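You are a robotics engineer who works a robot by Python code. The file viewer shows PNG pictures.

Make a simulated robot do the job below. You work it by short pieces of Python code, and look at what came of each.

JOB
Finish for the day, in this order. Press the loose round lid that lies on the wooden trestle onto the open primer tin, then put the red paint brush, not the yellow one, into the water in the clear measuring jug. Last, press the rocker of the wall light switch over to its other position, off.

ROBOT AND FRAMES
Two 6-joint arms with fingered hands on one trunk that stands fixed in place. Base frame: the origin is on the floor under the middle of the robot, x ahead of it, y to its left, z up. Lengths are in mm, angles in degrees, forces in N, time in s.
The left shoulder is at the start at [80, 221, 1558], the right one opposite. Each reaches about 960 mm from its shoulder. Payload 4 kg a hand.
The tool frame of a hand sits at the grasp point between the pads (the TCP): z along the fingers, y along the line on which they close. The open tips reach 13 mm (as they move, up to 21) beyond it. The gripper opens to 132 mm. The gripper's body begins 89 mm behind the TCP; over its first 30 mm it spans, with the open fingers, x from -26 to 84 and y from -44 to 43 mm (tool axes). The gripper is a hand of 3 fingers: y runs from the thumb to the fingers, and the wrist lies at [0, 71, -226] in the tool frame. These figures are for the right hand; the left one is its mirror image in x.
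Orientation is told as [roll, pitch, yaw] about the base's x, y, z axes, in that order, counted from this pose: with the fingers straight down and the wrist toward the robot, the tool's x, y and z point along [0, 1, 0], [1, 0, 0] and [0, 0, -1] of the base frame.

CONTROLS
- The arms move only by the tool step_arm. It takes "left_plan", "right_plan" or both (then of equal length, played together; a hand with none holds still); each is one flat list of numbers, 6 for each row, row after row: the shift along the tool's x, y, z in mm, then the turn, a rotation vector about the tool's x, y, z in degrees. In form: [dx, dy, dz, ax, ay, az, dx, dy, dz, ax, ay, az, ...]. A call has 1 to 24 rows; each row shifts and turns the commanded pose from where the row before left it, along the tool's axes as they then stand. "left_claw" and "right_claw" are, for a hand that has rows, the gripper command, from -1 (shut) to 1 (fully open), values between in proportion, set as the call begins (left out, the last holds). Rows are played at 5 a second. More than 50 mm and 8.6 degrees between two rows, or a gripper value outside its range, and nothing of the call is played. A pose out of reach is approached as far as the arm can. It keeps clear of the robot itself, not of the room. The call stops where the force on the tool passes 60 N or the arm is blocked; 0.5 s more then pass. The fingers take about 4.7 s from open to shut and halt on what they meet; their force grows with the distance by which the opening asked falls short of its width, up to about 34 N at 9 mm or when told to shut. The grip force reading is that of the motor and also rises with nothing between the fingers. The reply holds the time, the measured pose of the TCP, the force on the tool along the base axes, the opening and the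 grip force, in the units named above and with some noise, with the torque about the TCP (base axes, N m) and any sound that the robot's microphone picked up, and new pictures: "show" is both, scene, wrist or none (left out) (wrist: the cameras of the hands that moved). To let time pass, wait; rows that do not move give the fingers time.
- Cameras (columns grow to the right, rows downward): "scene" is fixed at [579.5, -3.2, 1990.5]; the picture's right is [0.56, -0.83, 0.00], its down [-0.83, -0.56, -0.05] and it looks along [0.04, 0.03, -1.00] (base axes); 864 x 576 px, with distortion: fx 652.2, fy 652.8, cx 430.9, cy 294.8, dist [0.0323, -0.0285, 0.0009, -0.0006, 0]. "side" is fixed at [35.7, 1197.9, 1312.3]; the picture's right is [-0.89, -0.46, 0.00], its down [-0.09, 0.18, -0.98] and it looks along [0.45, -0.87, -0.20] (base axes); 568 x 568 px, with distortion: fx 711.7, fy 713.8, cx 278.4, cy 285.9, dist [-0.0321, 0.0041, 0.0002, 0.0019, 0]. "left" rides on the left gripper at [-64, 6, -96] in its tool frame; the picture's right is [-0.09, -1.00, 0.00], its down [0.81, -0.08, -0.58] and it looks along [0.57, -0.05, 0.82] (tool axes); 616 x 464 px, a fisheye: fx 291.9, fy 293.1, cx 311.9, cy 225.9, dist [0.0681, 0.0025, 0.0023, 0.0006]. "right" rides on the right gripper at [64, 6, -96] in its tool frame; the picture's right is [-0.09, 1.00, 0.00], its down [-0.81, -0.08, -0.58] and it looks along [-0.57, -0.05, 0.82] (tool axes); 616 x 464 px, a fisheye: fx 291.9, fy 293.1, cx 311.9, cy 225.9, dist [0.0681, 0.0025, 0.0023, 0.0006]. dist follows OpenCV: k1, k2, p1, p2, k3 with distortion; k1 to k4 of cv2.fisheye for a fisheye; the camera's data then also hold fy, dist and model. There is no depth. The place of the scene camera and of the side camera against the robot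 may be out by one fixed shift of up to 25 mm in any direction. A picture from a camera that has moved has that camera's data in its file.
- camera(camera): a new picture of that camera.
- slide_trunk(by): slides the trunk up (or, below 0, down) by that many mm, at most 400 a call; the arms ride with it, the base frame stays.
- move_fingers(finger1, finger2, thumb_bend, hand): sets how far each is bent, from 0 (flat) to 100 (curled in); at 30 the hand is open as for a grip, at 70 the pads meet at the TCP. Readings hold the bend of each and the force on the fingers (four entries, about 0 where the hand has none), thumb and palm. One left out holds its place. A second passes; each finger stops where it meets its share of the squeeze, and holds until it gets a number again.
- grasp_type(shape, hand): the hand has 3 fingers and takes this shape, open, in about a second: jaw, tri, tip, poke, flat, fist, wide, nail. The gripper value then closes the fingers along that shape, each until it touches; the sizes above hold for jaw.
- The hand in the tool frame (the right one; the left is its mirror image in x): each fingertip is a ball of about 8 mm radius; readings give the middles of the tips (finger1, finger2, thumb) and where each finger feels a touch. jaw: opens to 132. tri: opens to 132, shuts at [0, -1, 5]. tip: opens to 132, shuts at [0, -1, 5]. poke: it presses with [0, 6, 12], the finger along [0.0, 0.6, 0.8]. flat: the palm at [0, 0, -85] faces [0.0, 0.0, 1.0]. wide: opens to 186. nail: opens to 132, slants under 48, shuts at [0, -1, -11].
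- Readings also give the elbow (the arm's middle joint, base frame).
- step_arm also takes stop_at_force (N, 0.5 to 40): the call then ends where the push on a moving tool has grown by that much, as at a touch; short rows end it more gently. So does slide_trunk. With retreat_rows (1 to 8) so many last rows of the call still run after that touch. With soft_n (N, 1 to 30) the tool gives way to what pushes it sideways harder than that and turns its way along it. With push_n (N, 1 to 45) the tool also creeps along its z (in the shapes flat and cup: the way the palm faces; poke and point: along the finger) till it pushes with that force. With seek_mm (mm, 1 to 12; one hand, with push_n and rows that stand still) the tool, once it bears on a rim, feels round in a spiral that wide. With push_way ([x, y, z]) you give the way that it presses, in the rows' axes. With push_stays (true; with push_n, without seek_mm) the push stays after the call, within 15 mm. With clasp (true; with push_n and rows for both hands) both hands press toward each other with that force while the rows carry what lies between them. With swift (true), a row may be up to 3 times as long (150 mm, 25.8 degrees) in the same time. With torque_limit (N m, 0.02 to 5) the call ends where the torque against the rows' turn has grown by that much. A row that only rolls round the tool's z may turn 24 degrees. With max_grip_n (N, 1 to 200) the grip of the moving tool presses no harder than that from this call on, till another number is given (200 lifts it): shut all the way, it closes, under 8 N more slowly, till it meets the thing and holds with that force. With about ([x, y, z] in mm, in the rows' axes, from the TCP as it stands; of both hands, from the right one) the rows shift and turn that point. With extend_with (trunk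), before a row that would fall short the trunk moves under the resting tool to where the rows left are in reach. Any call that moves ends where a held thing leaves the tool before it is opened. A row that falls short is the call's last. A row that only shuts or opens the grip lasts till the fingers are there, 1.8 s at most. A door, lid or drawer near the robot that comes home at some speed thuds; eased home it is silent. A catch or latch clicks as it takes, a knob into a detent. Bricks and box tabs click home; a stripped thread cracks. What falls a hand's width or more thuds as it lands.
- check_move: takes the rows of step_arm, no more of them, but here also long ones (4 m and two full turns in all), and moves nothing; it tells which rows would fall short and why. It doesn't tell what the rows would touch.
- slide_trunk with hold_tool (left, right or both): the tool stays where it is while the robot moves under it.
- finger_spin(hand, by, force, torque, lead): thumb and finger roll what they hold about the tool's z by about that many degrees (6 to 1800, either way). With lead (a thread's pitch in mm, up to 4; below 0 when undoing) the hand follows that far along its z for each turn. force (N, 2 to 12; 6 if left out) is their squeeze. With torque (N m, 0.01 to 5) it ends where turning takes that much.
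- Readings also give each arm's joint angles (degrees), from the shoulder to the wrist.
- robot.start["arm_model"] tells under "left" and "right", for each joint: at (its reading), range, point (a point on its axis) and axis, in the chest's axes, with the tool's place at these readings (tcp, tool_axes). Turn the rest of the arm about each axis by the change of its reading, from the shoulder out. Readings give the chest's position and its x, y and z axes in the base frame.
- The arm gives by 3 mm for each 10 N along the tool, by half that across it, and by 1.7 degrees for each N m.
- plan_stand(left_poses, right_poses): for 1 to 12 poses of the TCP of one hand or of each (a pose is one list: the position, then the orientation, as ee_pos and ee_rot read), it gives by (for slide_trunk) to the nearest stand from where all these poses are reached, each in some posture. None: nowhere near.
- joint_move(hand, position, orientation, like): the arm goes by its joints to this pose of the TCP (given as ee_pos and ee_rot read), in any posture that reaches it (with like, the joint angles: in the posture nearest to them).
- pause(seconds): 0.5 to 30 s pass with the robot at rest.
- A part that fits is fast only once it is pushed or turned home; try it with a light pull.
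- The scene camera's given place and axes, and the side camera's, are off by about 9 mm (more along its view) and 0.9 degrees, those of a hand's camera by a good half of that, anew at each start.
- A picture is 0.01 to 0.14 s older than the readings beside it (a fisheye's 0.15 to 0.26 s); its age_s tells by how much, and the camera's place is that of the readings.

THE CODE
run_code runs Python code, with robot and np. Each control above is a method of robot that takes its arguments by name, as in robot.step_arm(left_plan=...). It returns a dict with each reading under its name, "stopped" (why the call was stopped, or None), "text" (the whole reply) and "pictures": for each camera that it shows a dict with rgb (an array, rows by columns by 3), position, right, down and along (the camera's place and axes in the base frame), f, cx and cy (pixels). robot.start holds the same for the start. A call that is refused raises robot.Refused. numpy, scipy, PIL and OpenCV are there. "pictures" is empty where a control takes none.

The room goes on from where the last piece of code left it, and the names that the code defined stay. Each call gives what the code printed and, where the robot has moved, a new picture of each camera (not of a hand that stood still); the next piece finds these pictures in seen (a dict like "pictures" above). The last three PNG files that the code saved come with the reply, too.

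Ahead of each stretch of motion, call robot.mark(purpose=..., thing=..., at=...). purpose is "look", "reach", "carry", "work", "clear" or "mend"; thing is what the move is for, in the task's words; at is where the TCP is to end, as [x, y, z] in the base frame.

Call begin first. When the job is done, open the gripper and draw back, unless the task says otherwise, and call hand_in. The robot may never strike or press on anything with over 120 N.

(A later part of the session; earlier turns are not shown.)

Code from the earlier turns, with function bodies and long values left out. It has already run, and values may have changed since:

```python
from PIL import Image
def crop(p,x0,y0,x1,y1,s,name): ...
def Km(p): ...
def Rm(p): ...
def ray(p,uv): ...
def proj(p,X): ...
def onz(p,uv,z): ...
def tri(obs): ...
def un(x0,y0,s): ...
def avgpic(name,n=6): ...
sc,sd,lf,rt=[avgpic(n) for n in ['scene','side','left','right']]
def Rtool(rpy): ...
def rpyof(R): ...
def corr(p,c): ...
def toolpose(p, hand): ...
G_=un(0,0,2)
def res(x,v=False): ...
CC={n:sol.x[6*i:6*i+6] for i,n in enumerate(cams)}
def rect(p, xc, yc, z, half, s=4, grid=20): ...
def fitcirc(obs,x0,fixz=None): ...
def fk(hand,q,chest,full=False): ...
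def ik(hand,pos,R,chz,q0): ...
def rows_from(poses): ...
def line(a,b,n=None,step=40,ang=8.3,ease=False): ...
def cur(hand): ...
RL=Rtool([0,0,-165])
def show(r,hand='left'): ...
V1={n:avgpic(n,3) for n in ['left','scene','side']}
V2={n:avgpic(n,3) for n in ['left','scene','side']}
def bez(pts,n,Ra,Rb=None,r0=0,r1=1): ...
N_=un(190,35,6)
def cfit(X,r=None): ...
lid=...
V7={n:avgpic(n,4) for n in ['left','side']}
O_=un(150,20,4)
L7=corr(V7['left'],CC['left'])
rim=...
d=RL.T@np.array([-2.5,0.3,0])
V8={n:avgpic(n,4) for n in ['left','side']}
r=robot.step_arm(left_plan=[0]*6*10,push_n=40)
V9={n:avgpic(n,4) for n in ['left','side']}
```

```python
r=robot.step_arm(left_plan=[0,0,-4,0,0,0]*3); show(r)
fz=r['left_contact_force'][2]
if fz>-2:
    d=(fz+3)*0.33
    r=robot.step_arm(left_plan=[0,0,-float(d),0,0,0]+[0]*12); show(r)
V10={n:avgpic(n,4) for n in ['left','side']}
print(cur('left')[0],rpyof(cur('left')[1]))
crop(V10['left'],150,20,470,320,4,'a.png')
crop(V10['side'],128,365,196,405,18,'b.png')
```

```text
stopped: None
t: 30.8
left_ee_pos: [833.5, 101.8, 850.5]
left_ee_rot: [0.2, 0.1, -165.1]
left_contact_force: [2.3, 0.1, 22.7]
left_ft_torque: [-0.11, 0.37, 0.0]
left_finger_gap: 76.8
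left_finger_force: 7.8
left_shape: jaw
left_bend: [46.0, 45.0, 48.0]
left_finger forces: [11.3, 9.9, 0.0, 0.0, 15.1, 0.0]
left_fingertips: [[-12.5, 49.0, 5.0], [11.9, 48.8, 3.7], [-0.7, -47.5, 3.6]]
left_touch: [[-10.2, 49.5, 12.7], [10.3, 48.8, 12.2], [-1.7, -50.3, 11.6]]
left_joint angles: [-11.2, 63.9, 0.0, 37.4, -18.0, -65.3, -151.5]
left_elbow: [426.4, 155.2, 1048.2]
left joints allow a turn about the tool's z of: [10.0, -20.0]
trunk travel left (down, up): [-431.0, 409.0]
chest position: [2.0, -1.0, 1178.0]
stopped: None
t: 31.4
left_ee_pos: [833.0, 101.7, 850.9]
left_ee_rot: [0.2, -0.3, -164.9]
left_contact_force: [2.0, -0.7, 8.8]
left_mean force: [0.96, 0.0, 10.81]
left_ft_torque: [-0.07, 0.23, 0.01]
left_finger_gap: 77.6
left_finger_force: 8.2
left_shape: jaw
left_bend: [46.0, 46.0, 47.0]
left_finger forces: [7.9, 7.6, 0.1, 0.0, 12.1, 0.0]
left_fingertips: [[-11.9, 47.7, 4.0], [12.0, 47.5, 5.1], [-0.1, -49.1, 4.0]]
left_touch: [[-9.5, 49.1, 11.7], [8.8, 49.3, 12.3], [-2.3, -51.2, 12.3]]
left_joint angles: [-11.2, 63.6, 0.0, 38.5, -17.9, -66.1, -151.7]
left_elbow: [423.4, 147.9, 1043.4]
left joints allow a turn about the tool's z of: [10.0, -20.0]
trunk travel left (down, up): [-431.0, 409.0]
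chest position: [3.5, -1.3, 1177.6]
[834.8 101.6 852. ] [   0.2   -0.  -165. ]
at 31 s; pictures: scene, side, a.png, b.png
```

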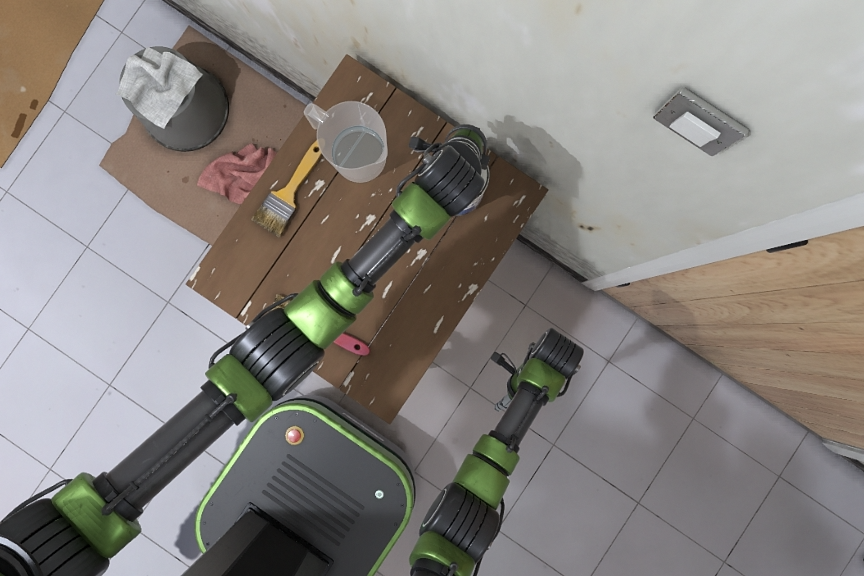

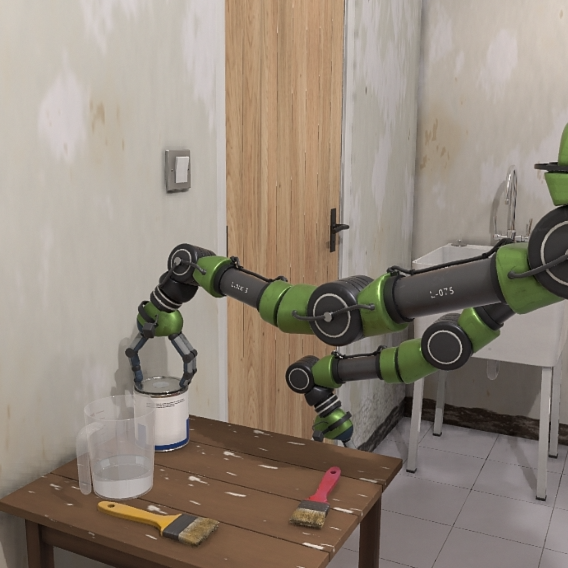

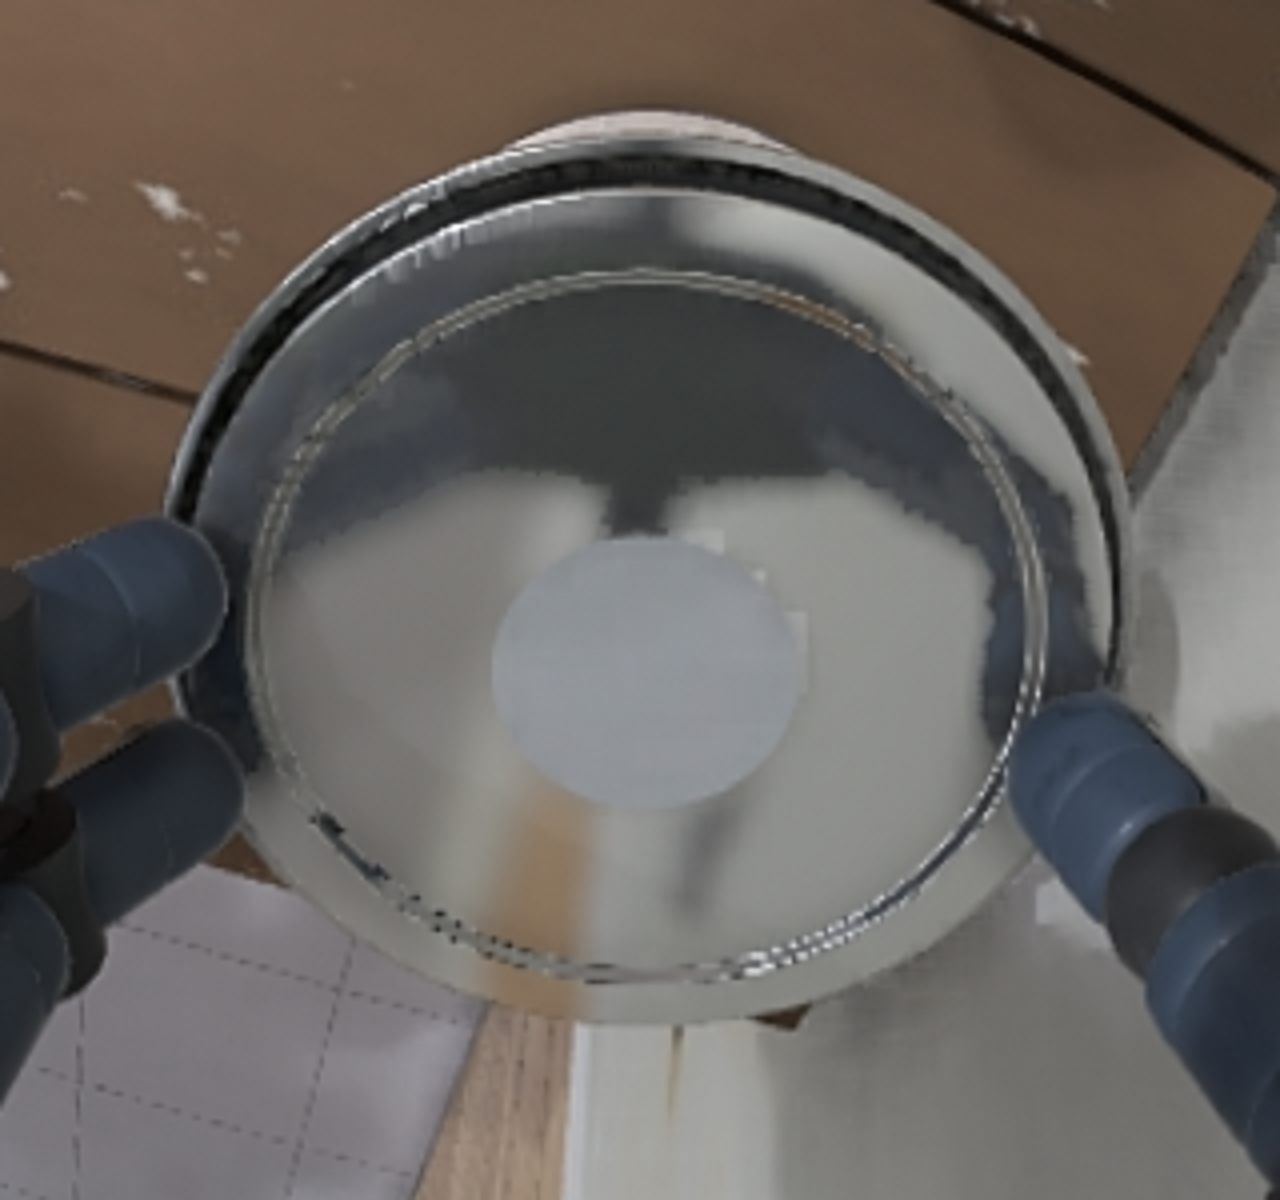

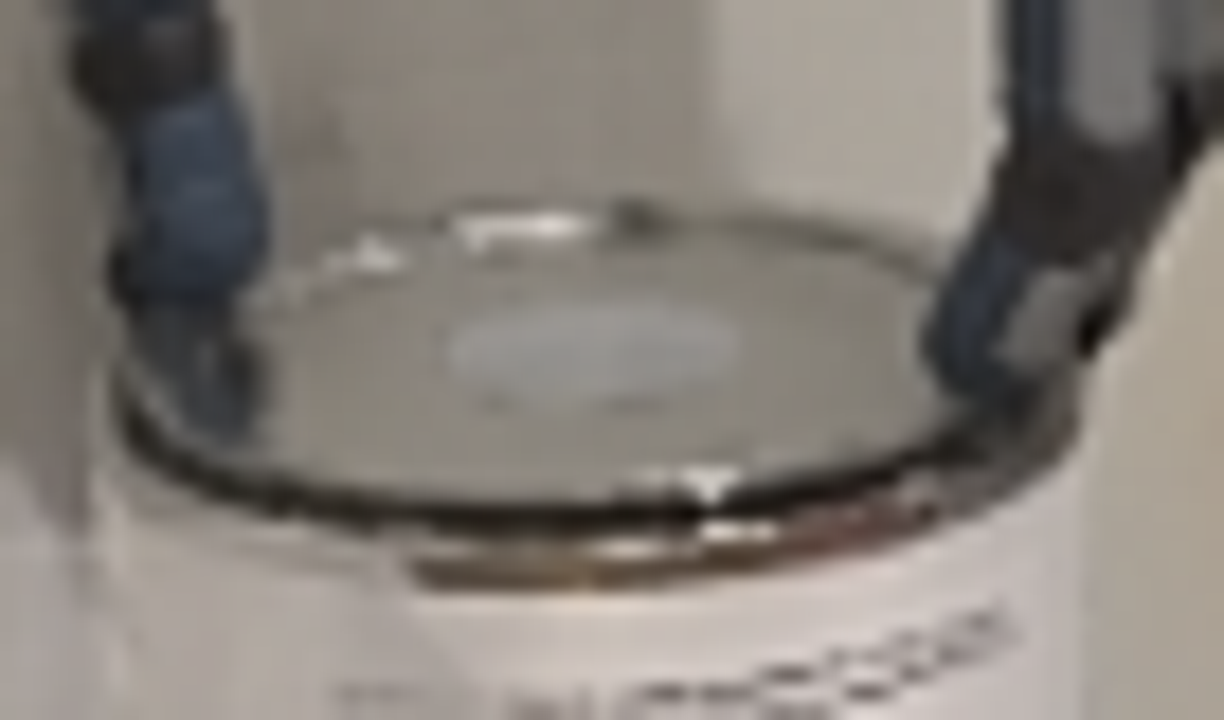

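```python
r=robot.step_arm(left_plan=[0,0,-4,0,0,0]*2+[0]*18); show(r)
V11={n:avgpic(n,4) for n in ['left','side']}
print(cur('left')[0],rpyof(cur('left')[1]))
crop(V11['left'],150,20,470,320,4,'a.png')
crop(V11['side'],128,365,196,405,18,'b.png')
```

```text
stopped: None
t: 32.5
left_ee_pos: [833.1, 102.5, 852.2]
left_ee_rot: [0.2, -0.3, -164.9]
left_contact_force: [1.1, -1.3, -2.2]
left_mean force: [1.1, -1.41, -0.98]
left_ft_torque: [-0.06, 0.1, -0.03]
left_finger_gap: 78.5
left_finger_force: 7.8
left_shape: jaw
left_bend: [46.0, 46.0, 46.0]
left_finger forces: [4.9, 5.1, 0.0, 0.0, 8.4, 0.0]
left_fingertips: [[-12.3, 48.3, 5.3], [12.0, 47.5, 5.1], [-0.1, -49.1, 4.0]]
left_touch: [[-9.1, 48.6, 12.7], [8.6, 48.9, 12.8], [-3.5, -52.6, 12.8]]
left_joint angles: [-11.3, 63.3, 0.0, 39.3, -17.9, -66.7, -151.9]
left_elbow: [424.3, 151.0, 1042.6]
left joints allow a turn about the tool's z of: [10.0, -20.0]
trunk travel left (down, up): [-431.0, 409.0]
chest position: [5.3, 0.4, 1178.8]
[834.4 101.5 852.5] [   0.2   -0.1 -165. ]
at 33 s; pictures: scene, side, a.png, b.png
```

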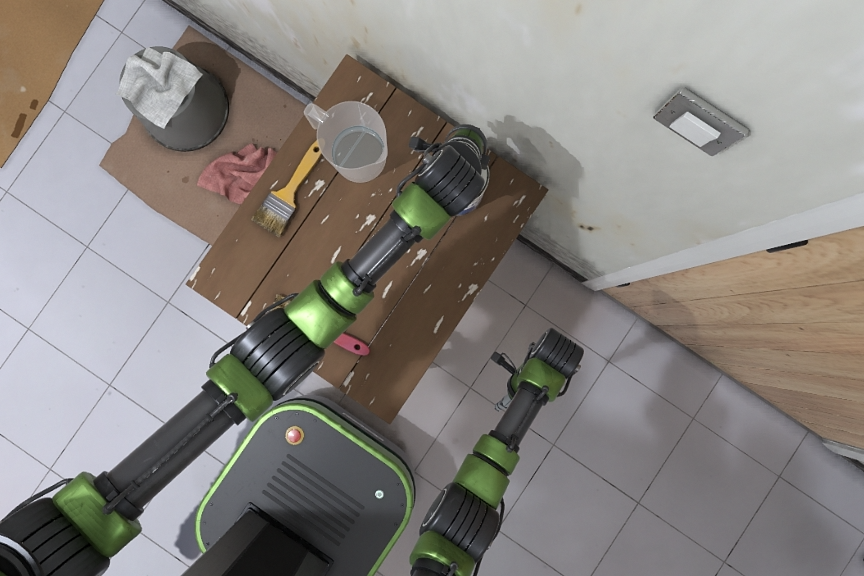

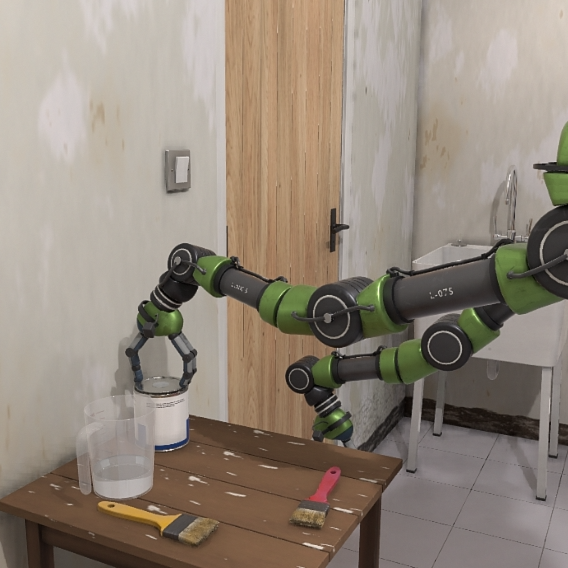

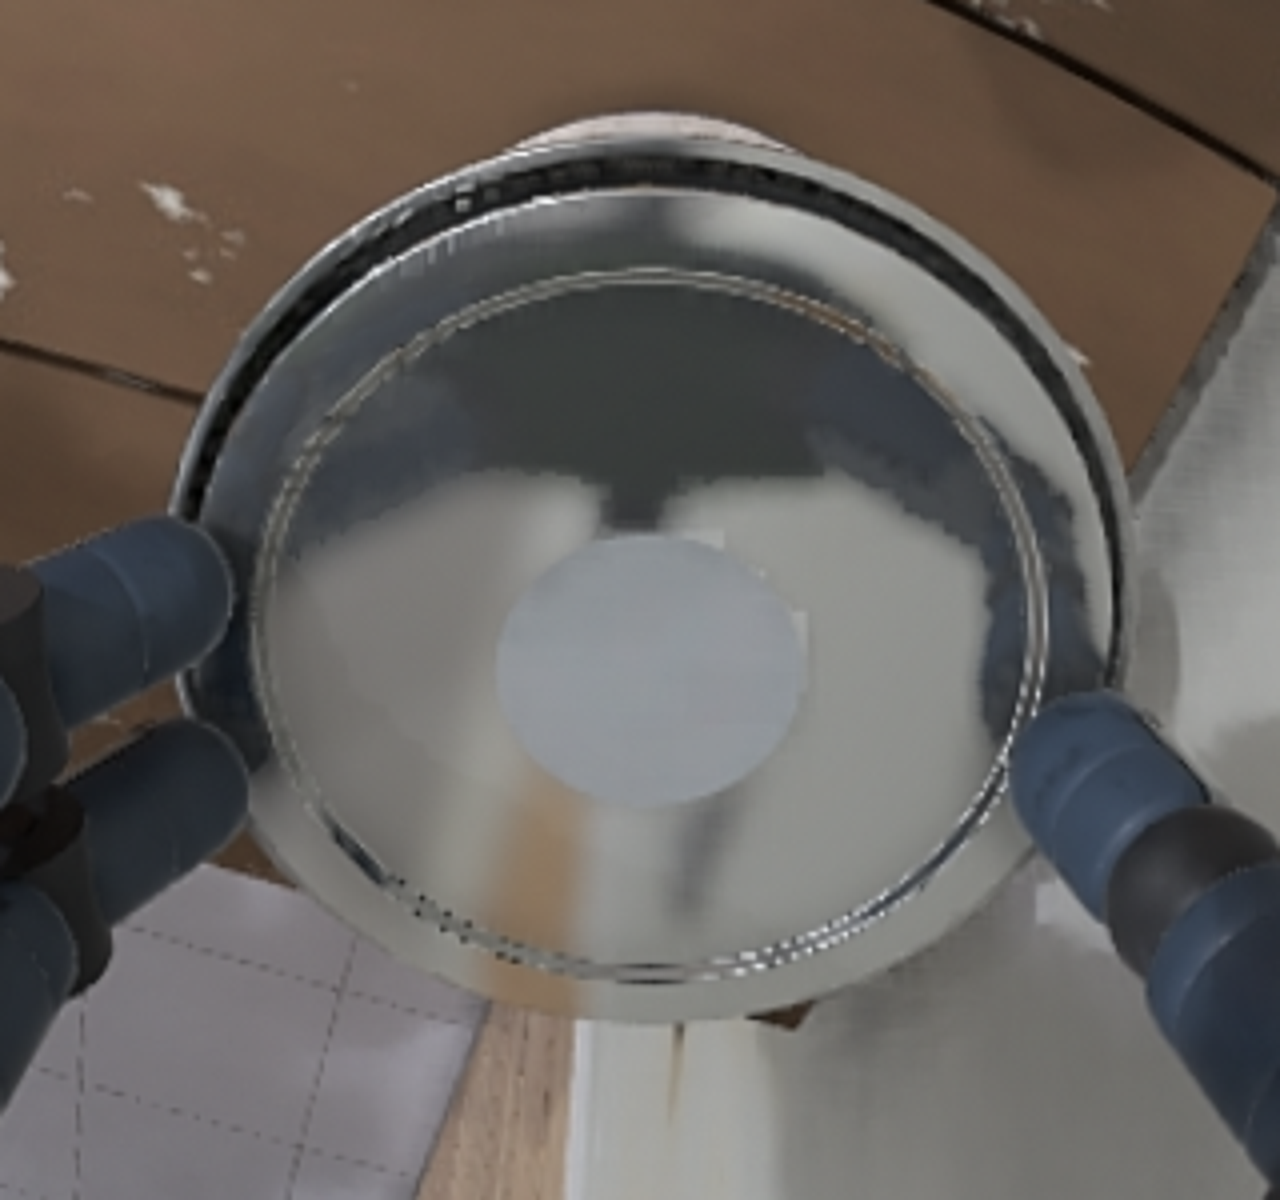

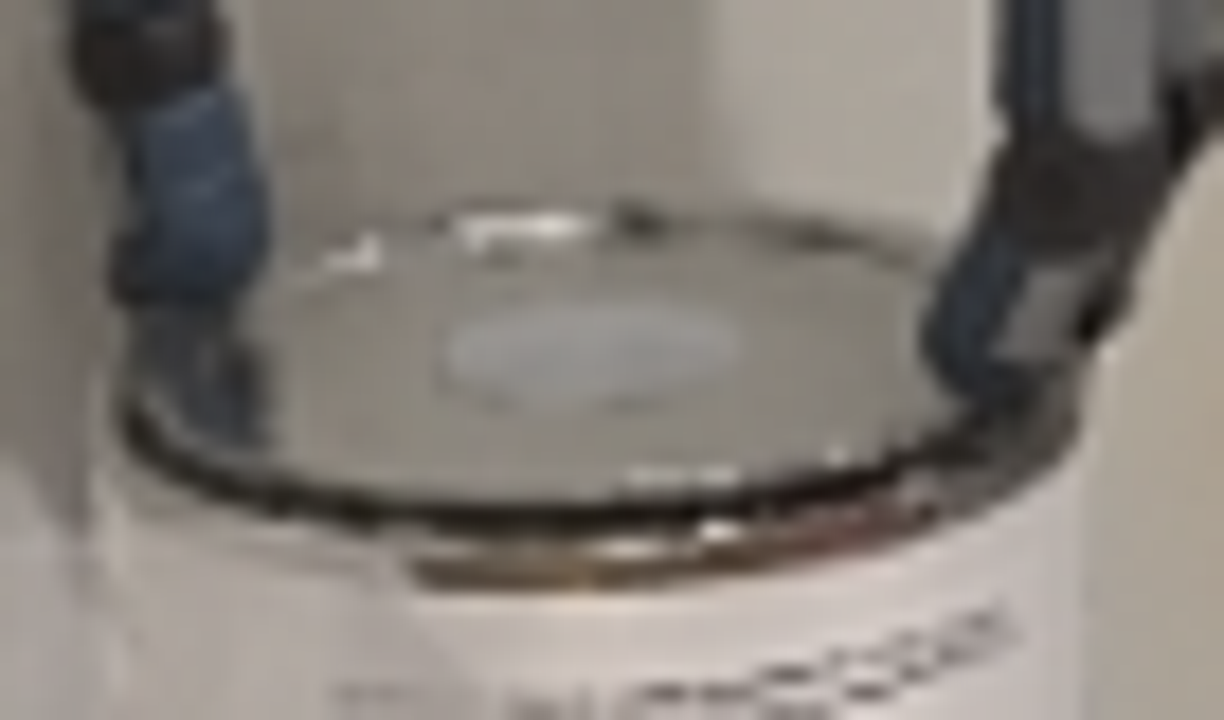

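```python
r=robot.step_arm(left_plan=[0,0,-2,0,0,0]+[0]*18); show(r)
V12={n:avgpic(n,4) for n in ['side']}
crop(V12['side'],128,365,196,405,18,'b.png')
Image.fromarray(np.hstack([rect(corr(p,CC[n]),465,165,729,115,3,20) for p,n in [(V1['left'],'left'),(lf,'left')]])).save('a.png')
Image.fromarray(np.hstack([rect(corr(V1['scene'],CC['scene']),782,300,z,115,3,20) for z in [865,756]])).save('c.png')
```

```text
stopped: None
t: 33.4
left_ee_pos: [833.3, 102.8, 852.7]
left_ee_rot: [0.2, -0.2, -164.9]
left_contact_force: [0.4, -1.7, -5.2]
left_mean force: [0.85, -2.06, -4.35]
left_ft_torque: [-0.04, 0.04, 0.01]
left_finger_gap: 78.8
left_finger_force: 8.7
left_shape: jaw
left_bend: [46.0, 46.0, 46.0]
left_finger forces: [3.6, 4.1, 0.0, 0.0, 7.2, 0.0]
left_fingertips: [[-12.3, 48.3, 5.3], [12.0, 47.5, 5.1], [-0.1, -49.1, 4.0]]
left_touch: [[-8.2, 48.8, 14.3], [7.1, 49.4, 14.6], [-6.2, -53.4, 13.0]]
left_joint angles: [-11.3, 63.2, 0.0, 39.7, -18.0, -66.8, -151.9]
left_elbow: [426.3, 151.7, 1044.0]
left joints allow a turn about the tool's z of: [10.0, -20.0]
trunk travel left (down, up): [-431.0, 409.0]
chest position: [5.6, 0.5, 1178.8]
at 33 s; pictures: scene, side, b.png, a.png, c.png
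```

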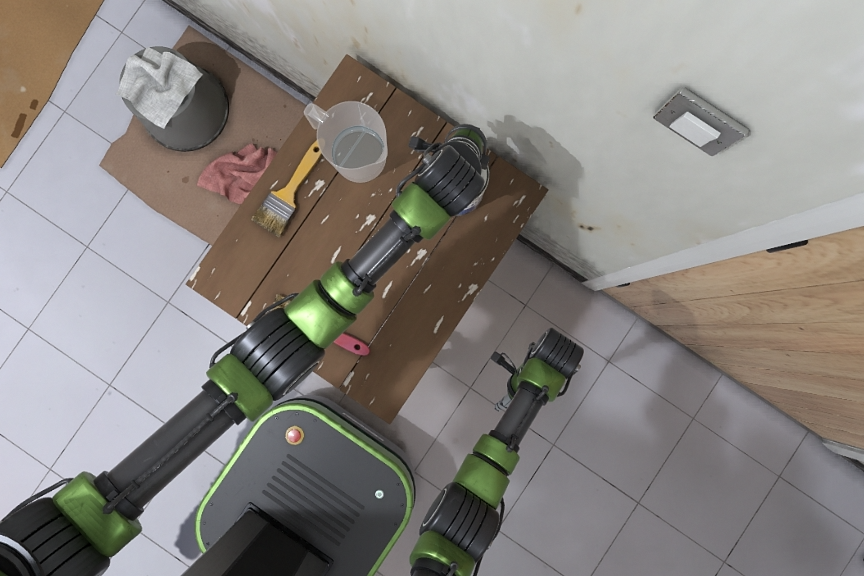

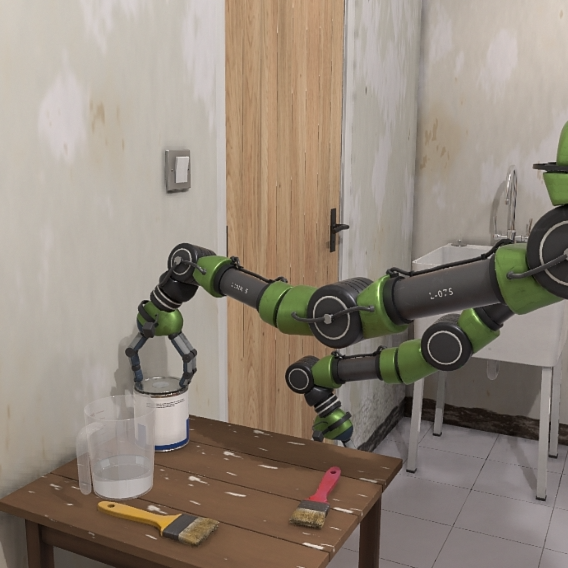

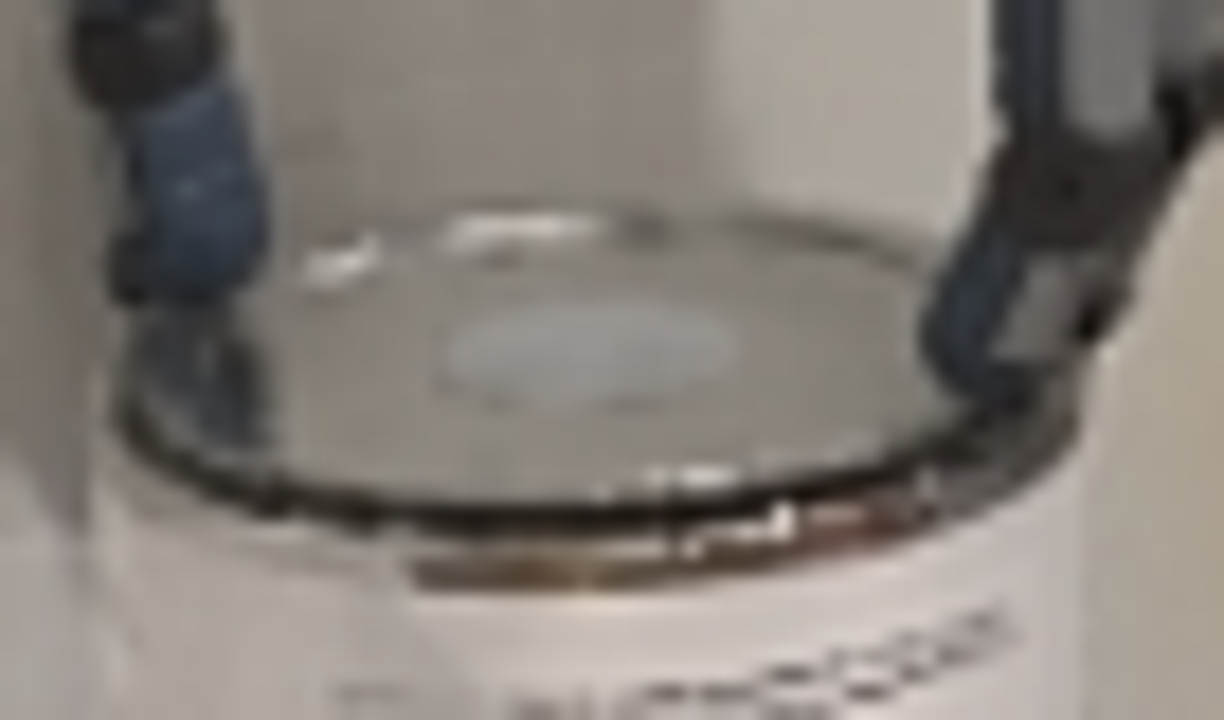

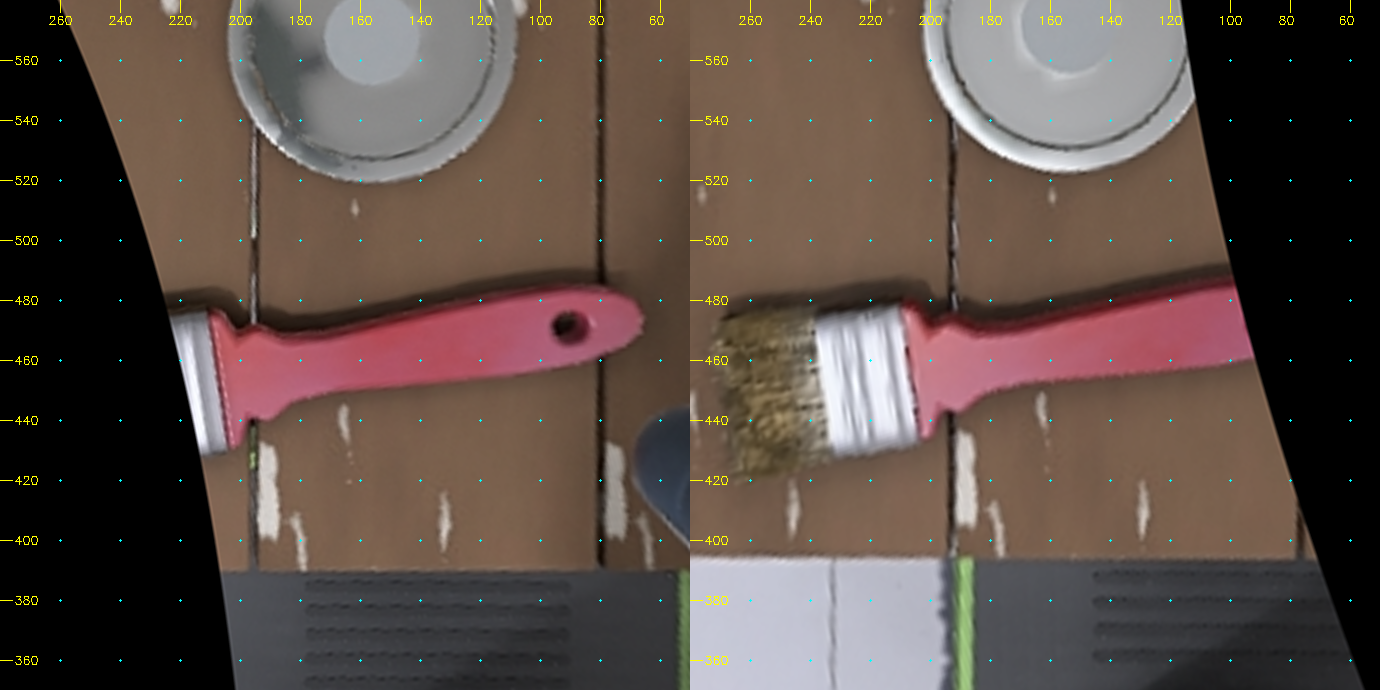

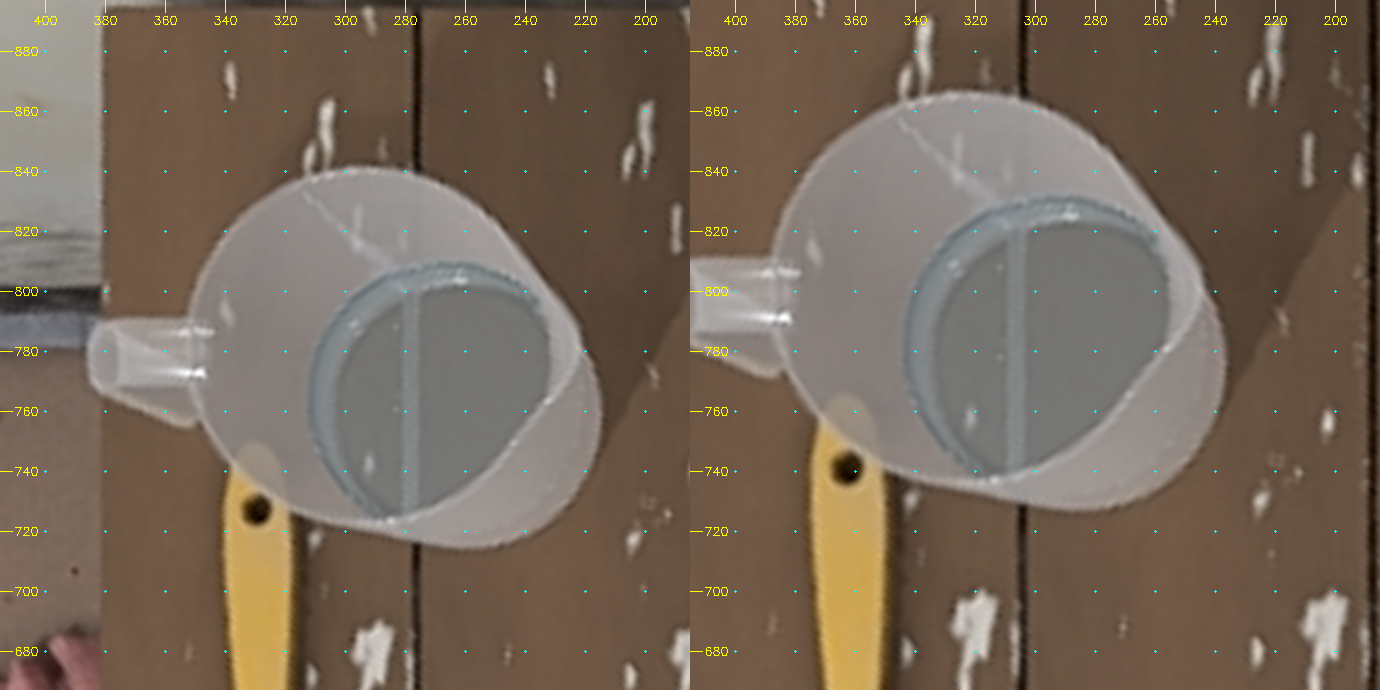

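```python
RB=Rtool([0,0,-171.6]); PB=np.array([471.3,98,732.5]); JUG=np.array([781.7,293.0])
def jugpose(h,th,tipoff=-26,L=173,ztip=726):
    h,th=np.radians([h,th]); hv=np.array([np.cos(h),np.sin(h),0]); up=np.array([0,0,1.])
    z=hv*np.cos(th)-up*np.sin(th); x=hv*np.sin(th)+up*np.cos(th); R=np.c_[x,np.cross(z,x),z]
    tip=np.r_[JUG,ztip]+hv*tipoff
    return tip+x*L,R
for h in [0,-20,-35]:
    pj,Rj=jugpose(h,19); print('h',h,pj,rpyof(Rj))
    q,e=ik('left',PB,RB,1178,[-22,0,0,122,-19,-88,-154])
    top=pj+[0,0,175]
    path=bez([PB+[0,0,25],PB+[0,10,250],top+[-170,-80,20],top],20,RB,Rj,.08,.85)+line((top,Rj),(pj,Rj),n=3)
    for i,(p,R) in enumerate(path):
        q,e=ik('left',p,R,1178,q)
        if i%2==0: print(p,'tip',p-173*R[:,0],q,round(e,1),'elb',fk('left',q,np.array([5.7,.5,1178]),True)[2][3])
```

```text
h 0 [812.  293.  889.6] [ 71.   0. -90.]
[471.4  98.5 767.6] tip [446.1 269.7 767.6] [ -22.5    3.3    0.   126.   -19.3  -93.4 -156.5] 0.0 elb [134.8 198.6 805.9]
[473.9 101.6 804.2] tip [447.8 272.6 803.5] [ -21.9    6.9    0.   129.   -19.2  -99.2 -158.8] 0.0 elb [156.9 190.5 810.4]
[484.  109.8 857.3] tip [433.7 273.6 833.2] [ -19.8    9.2    0.   135.7  -21.2 -101.6 -152.3] 0.0 elb [171.9 188.2 814.1]
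[507.9 126.2 917.9] tip [434.1 272.8 863. ] [ -16.5   13.7    0.   140.4  -23.7 -103.  -144.3] 0.0 elb [200.9 185.6 822.9]
[548.4 151.7 975.4] tip [459.2 269.9 886.1] [ -12.3   19.1    0.   141.   -26.5 -101.2 -133.9] 0.0 elb [235.1 187.6 836.2]
[ 602.6  183.6 1020.5] tip [510.5 265.3 899. ] [  -8.5   23.4    0.   137.   -30.4  -95.5 -120. ] 0.0 elb [261.6 194.3 848.9]
[ 663.   217.2 1049.4] tip [581.2 260.2 903.2] [  -6.    26.5    0.   129.2  -36.1  -88.1 -102.7] 0.0 elb [280.2 200.1 859.5]
[ 721.1  248.1 1063.5] tip [658.7 256.3 902.4] [ -4.9  29.6   0.  118.9 -43.2 -81.9 -83.8] 0.0 elb [297.7 202.8 871. ]
[ 769.8  272.6 1067. ] tip [713.5 272.6 903.5] [ -2.3  34.1   0.  109.1 -43.5 -77.5 -77.3] 0.0 elb [321.7 211.5 889.1]
[ 802.9  288.7 1065.5] tip [746.6 288.7 902. ] [ -0.4  37.5   0.  102.  -42.4 -73.8 -75.6] 0.0 elb [338.5 219.6 903.7]
[ 812.   293.  1006.2] tip [755.7 293.  842.7] [  0.1  32.9   0.   98.1 -44.  -67.4 -69.7] 0.0 elb [315.7 221.8 884. ]
[812.  293.  889.6] tip [755.7 293.  726. ] [  0.1  24.9   0.   89.9 -50.4 -56.4 -56.2] 0.0 elb [272.4 221.7 854. ]
h -20 [810.2 282.6 889.6] [  71.    0. -110.]
[471.4  98.5 767.5] tip [446.1 269.7 767.5] [ -22.5    3.3    0.   126.   -19.3  -93.3 -156.5] 0.0 elb [134.8 198.6 805.9]
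[473.8 101.4 803.9] tip [447.9 272.5 803.1] [ -21.9    6.9    0.   128.9  -19.2  -99.2 -158.8] 0.0 elb [156.8 190.5 810.4]
[483.7 109.  856.5] tip [439.5 274.3 830.9] [ -18.5    9.7    0.   135.4  -17.7 -102.2 -153.7] 0.0 elb [175.2 189.5 814.8]
[507.1 124.  917.1] tip [445.3 275.2 860.1] [ -13.2   14.7    0.   139.9  -15.4 -104.4 -146.6] 0.0 elb [208.6 191.1 825.1]
[547.2 147.4 974.9] tip [473.4 274.9 884. ] [  -6.9   20.5    0.   140.3  -12.6 -103.1 -137. ] 0.0 elb [245.7 201.3 840.2]
[ 601.3  177.3 1020.3] tip [524.5 273.  898.4] [  -1.2   24.7    0.   136.4  -11.   -96.7 -124.9] 0.0 elb [271.3 217.2 853.4]
[ 661.6  209.2 1049.5] tip [591.3 269.8 903.5] [   2.4   27.1    0.   129.5  -12.3  -86.7 -111.3] 0.0 elb [284.6 229.7 861.7]
[ 719.8  238.7 1063.5] tip [662.6 266.2 902.6] [  4.   28.8   0.  121.  -16.2 -76.3 -96.9] 0.0 elb [293.6 236.1 867.9]
[ 768.2  262.6 1067. ] tip [715.3 281.9 903.5] [  5.9  33.    0.  111.4 -16.2 -70.2 -92.8] 0.0 elb [315.  245.6 884.4]
[ 801.1  278.4 1065.5] tip [748.2 297.6 901.9] [  7.3  36.5   0.  104.  -15.2 -66.1 -92.6] 0.0 elb [331.6 253.5 899.3]
[ 810.2  282.6 1006.2] tip [757.3 301.9 842.7] [  7.6  31.8   0.  100.  -16.  -57.8 -90.2] 0.0 elb [308.1 251.9 879.6]
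[810.2 282.6 889.6] tip [757.3 301.9 726. ] [  7.6  23.6   0.   91.9 -20.3 -42.2 -83.6] 0.0 elb [263.5 245.9 849.8]
h -35 [806.5 275.6 889.6] [  71.    0. -125.]
[471.4  98.5 767.5] tip [446.1 269.6 767.5] [ -22.5    3.2    0.   126.   -19.3  -93.3 -156.5] 0.0 elb [134.7 198.7 805.9]
[473.7 101.3 803.5] tip [448.  272.3 802.7] [ -21.9    6.9    0.   128.9  -19.1  -99.1 -158.8] 0.0 elb [156.6 190.6 810.4]
[483.3 108.4 855.8] tip [443.7 274.7 829.3] [ -17.6   10.     0.   135.1  -15.3 -102.7 -154.7] 0.0 elb [177.8 190.4 815.4]
[505.9 122.4 916.2] tip [453.2 276.5 858.1] [ -11.1   15.5    0.   139.1   -9.6 -105.5 -148.4] 0.0 elb [214.6 195.  827. ]
[545.3 144.5 974.3] tip [483.7 277.7 882.6] [  -3.3   21.8    0.   138.8   -2.8 -104.6 -139.2] 0.0 elb [254.3 211.2 844.1]
[ 598.8  173.  1020.1] tip [535.  277.6 898. ] [   3.6   26.3    0.   134.3    2.7  -97.8 -128.5] 0.0 elb [280.1 233.9 858.9]
[ 658.9  203.7 1049.5] tip [599.8 275.7 903.7] [   8.1   28.8    0.   126.9    5.   -86.7 -117.8] 0.0 elb [291.8 251.6 867.8]
[ 716.7  232.5 1063.6] tip [667.4 272.8 902.8] [  10.4   30.2    0.   118.3    4.7  -74.3 -107.6] 0.0 elb [298.  261.4 873.2]
[ 764.9  255.8 1067. ] tip [718.8 288.1 903.5] [  11.9   34.5    0.   108.5    5.6  -67.5 -105.9] 0.0 elb [318.3 271.5 890.4]
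[ 797.6  271.4 1065.5] tip [751.4 303.7 901.9] [  12.8   38.1    0.   100.7    6.8  -63.5 -107.1] 0.0 elb [334.9 279.4 906.6]
[ 806.5  275.6 1006.2] tip [760.4 307.9 842.7] [  13.1   33.7    0.    96.7    7.7  -55.1 -108.5] 0.0 elb [313.5 275.5 887.2]
[806.5 275.6 889.6] tip [760.4 307.9 726. ] [  13.1   25.8    0.    88.5   10.   -39.2 -111.9] 0.0 elb [272.4 266.  857.1]
at 33 s; pictures: none, as the robot has not moved
```

```python
robot.mark(purpose='clear',thing='lid on the primer tin',at=[828,102,880])
a=(np.array([833.5,102.5,855.5]),RL)
path=[a,a,a,(np.array([833.5,102.5,860]),RL),(np.array([832,102.5,870]),RL),(np.array([826,102.5,880]),RL)]
r=robot.step_arm(left_plan=rows_from([a]+path),left_claw=0.42); show(r)
a=cur('left')
robot.mark(purpose='reach',thing='red paint brush',at=[471,98,733])
path=bez([a[0],[640,100,895],[475,98,880],[472,98,765]],16,a[1],RB)
rows=rows_from([a]+path)
c=robot.check_move(left_plan=rows);print(c['text'])
if 'every row' in c['text'] and r['stopped'] is None:
    r=robot.step_arm(left_plan=rows,left_claw=-0.27); show(r)
    V13={n:avgpic(n,3) for n in ['left','side','scene']}
    print(cur('left')[0],rpyof(cur('left')[1]))
    Image.fromarray(rect(corr(V13['left'],CC['left']),470,110,729,70,6,10)).save('a.png')
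    crop(V13['scene'],415,130,505,225,9,'b.png')
    crop(V13['side'],128,365,196,405,18,'c.png')
```

```text
stopped: None
t: 36.5
left_ee_pos: [824.3, 101.4, 880.7]
left_ee_rot: [0.0, 0.1, -165.0]
left_contact_force: [0.0, 0.1, 0.4]
left_ft_torque: [-0.01, 0.02, 0.0]
left_finger_gap: 92.9
left_finger_force: 0.1
left_shape: jaw
left_bend: [42.0, 42.0, 42.0]
left_finger forces: [0.0, 0.0, 0.0, 0.0, 0.0, 0.0]
left_fingertips: [[-11.9, 54.2, 5.5], [11.6, 54.9, 4.7], [-0.1, -55.6, 3.8]]
left_joint angles: [-11.5, 61.9, 0.0, 46.9, -17.5, -72.3, -153.6]
left_elbow: [423.0, 150.4, 1034.5]
left joints allow a turn about the tool's z of: [10.0, -30.0]
trunk travel left (down, up): [-431.0, 409.0]
chest position: [5.0, -0.4, 1178.2]
every row is in reach
left fingertips at the last pose, as now bent (base frame): [[415.0, 106.0, 761.0], [419.0, 82.0, 761.0], [527.0, 110.0, 762.0]]
stopped: None
t: 40.2
left_ee_pos: [470.3, 101.9, 766.4]
left_ee_rot: [-0.1, -0.2, -171.6]
left_contact_force: [0.3, 0.2, -0.1]
left_ft_torque: [0.02, 0.04, -0.01]
left_finger_gap: 47.9
left_finger_force: 0.0
left_shape: jaw
left_bend: [55.0, 55.0, 56.0]
left_finger forces: [0.0, 0.0, 0.0, 0.1, 0.0, 0.0]
left_fingertips: [[-11.7, 33.4, 4.8], [11.4, 33.5, 5.4], [0.6, -32.2, 3.9]]
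left_joint angles: [-22.0, 2.7, 0.0, 126.5, -19.0, -93.2, -156.9]
left_elbow: [132.6, 200.0, 804.5]
left joints allow a turn about the tool's z of: [10.0, -50.0]
trunk travel left (down, up): [-431.0, 409.0]
chest position: [2.6, -0.3, 1179.2]
[471.9 102.  765.9] [  -0.1   -0.1 -171.6]
at 40 s; pictures: scene, left, side, a.png, b.png, c.png
```

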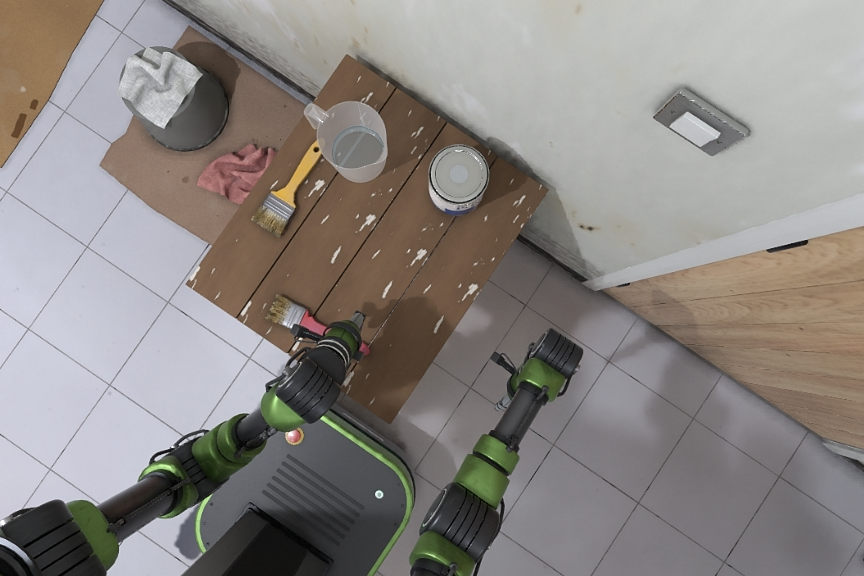

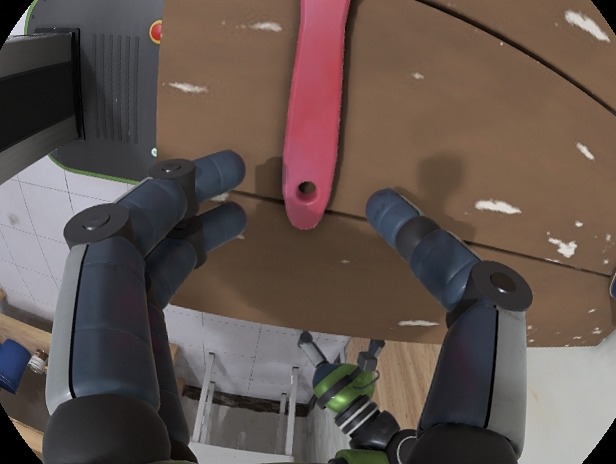

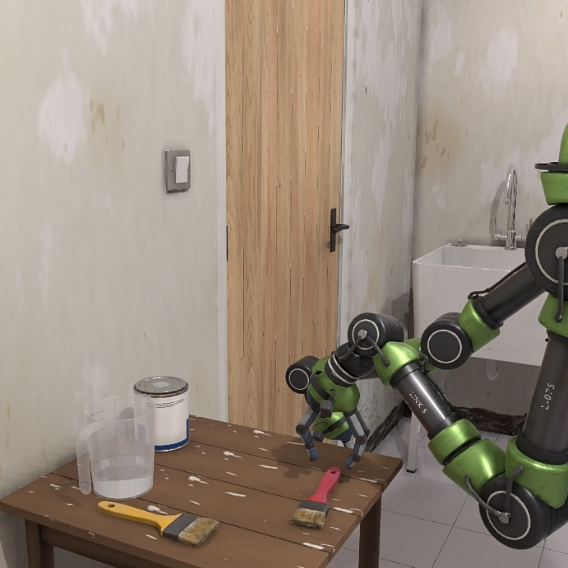

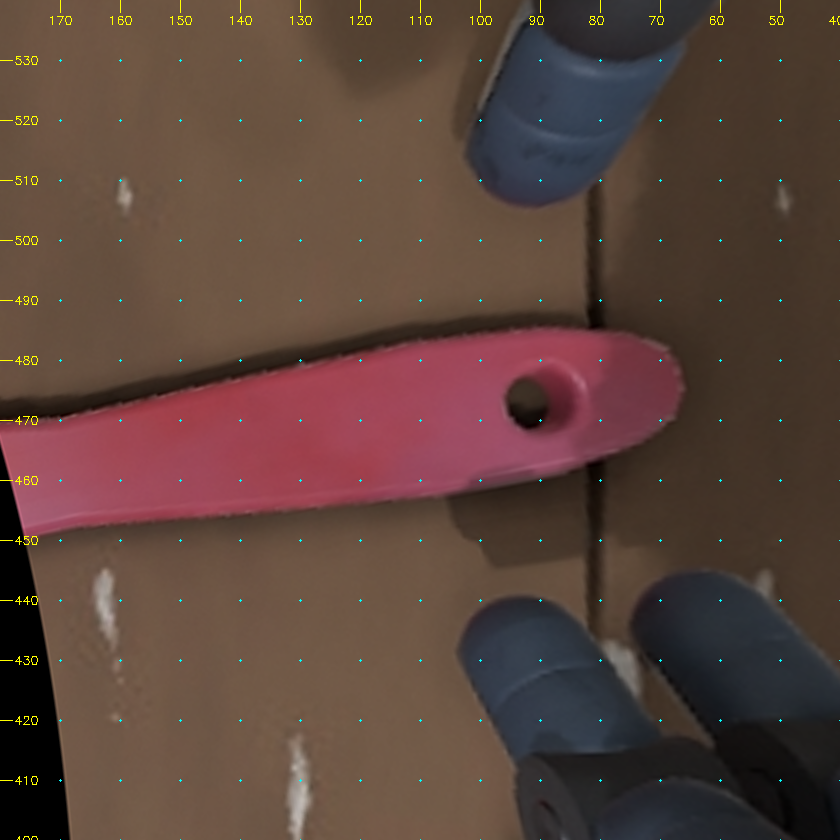

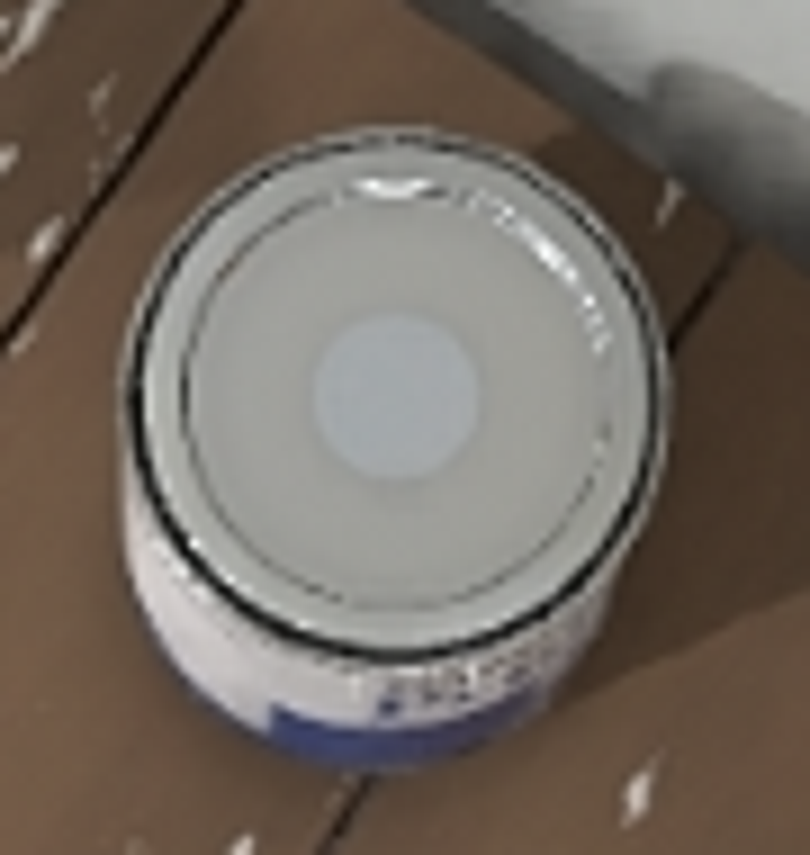

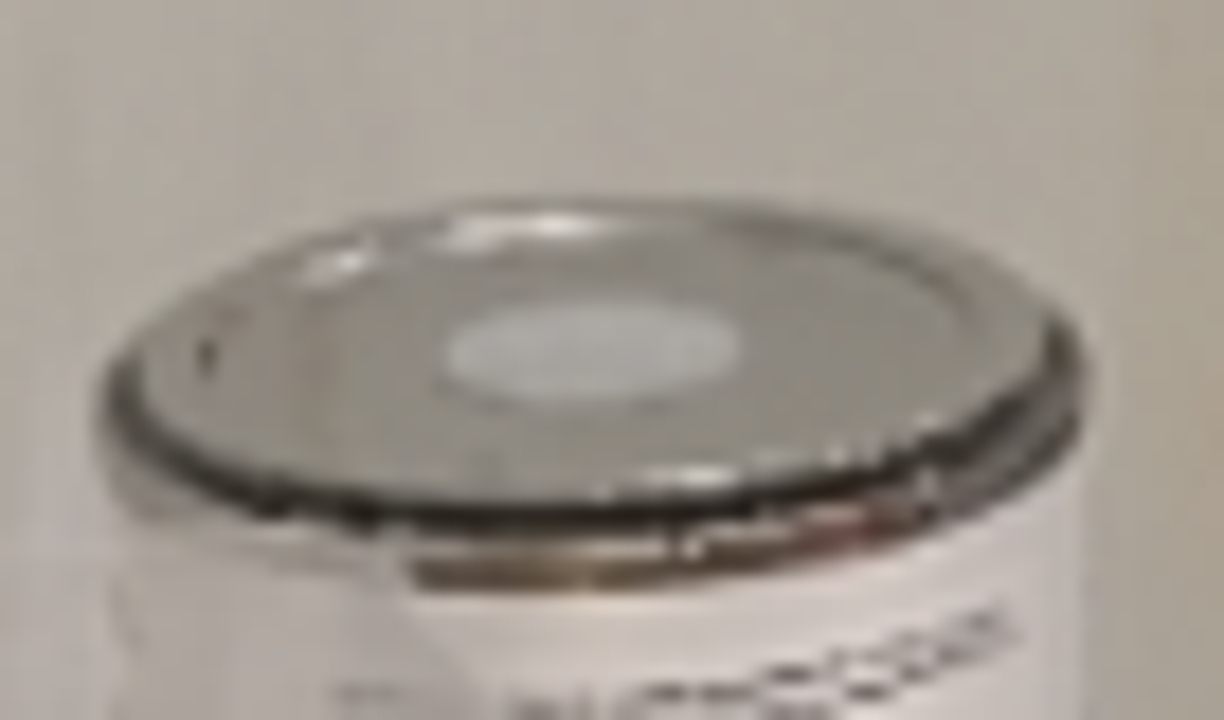

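```python
a=cur('left')
path=line(a,(np.array([472,99.5,733.3]),RB),n=4)
r=robot.step_arm(left_plan=rows_from([a]+path),stop_at_force=2.5); show(r)
r=robot.step_arm(left_plan=[0]*6,left_claw=-1,max_grip_n=18); show(r)
V14={n:avgpic(n,3) for n in ['left','side']}
print(cur('left')[0],rpyof(cur('left')[1]))
crop(V14['left'],150,20,470,320,4,'a.png')
crop(V14['side'],280,430,390,540,9,'b.png')
```

```text
stopped: None
t: 42.1
left_ee_pos: [472.8, 98.2, 733.4]
left_ee_rot: [-0.1, -0.1, -171.6]
left_contact_force: [0.7, 0.0, 1.8]
left_ft_torque: [0.01, -0.02, 0.04]
left_finger_gap: 47.9
left_finger_force: 0.1
left_shape: jaw
left_bend: [55.0, 55.0, 56.0]
left_finger forces: [0.4, 0.3, 0.1, 0.1, 1.1, 0.1]
left_fingertips: [[-11.3, 32.2, 5.1], [11.6, 32.5, 5.3], [0.6, -32.2, 3.9]]
left_touch: [[-16.2, 32.4, 14.2], [6.4, 32.9, 14.9], [-4.3, -36.5, 13.2]]
left_joint angles: [-22.6, 0.3, 0.0, 123.1, -19.4, -87.8, -154.5]
left_elbow: [119.2, 207.7, 804.9]
left joints allow a turn about the tool's z of: [10.0, -50.0]
trunk travel left (down, up): [-431.0, 409.0]
chest position: [2.3, -0.3, 1179.3]
stopped: None
t: 43.9
left_ee_pos: [470.2, 98.0, 733.7]
left_ee_rot: [-0.1, -0.2, -171.6]
left_contact_force: [-0.5, 0.2, 1.9]
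left_mean force: [0.43, -0.05, 1.94]
left_ft_torque: [0.03, 0.02, -0.02]
left_finger_gap: 21.7
left_finger_force: 18.1
left_shape: jaw
left_bend: [64.0, 64.0, 63.0]
left_finger forces: [9.5, 9.1, 0.1, 0.0, 17.6, 0.0]
left_fingertips: [[-11.9, 17.6, 4.8], [11.6, 17.5, 5.3], [0.0, -19.3, 3.0]]
left_touch: [[-11.9, 13.5, 6.1], [11.3, 12.3, 5.7], [-0.1, -13.0, 3.4]]
left_joint angles: [-22.6, 0.3, 0.0, 123.2, -19.3, -87.9, -154.6]
left_elbow: [115.9, 204.9, 802.1]
left joints allow a turn about the tool's z of: [10.0, -50.0]
trunk travel left (down, up): [-431.0, 409.0]
chest position: [2.3, -0.4, 1179.2]
[471.9  97.  733.2] [   0.    -0.2 -171.5]
at 44 s; pictures: scene, left, side, a.png, b.png
```

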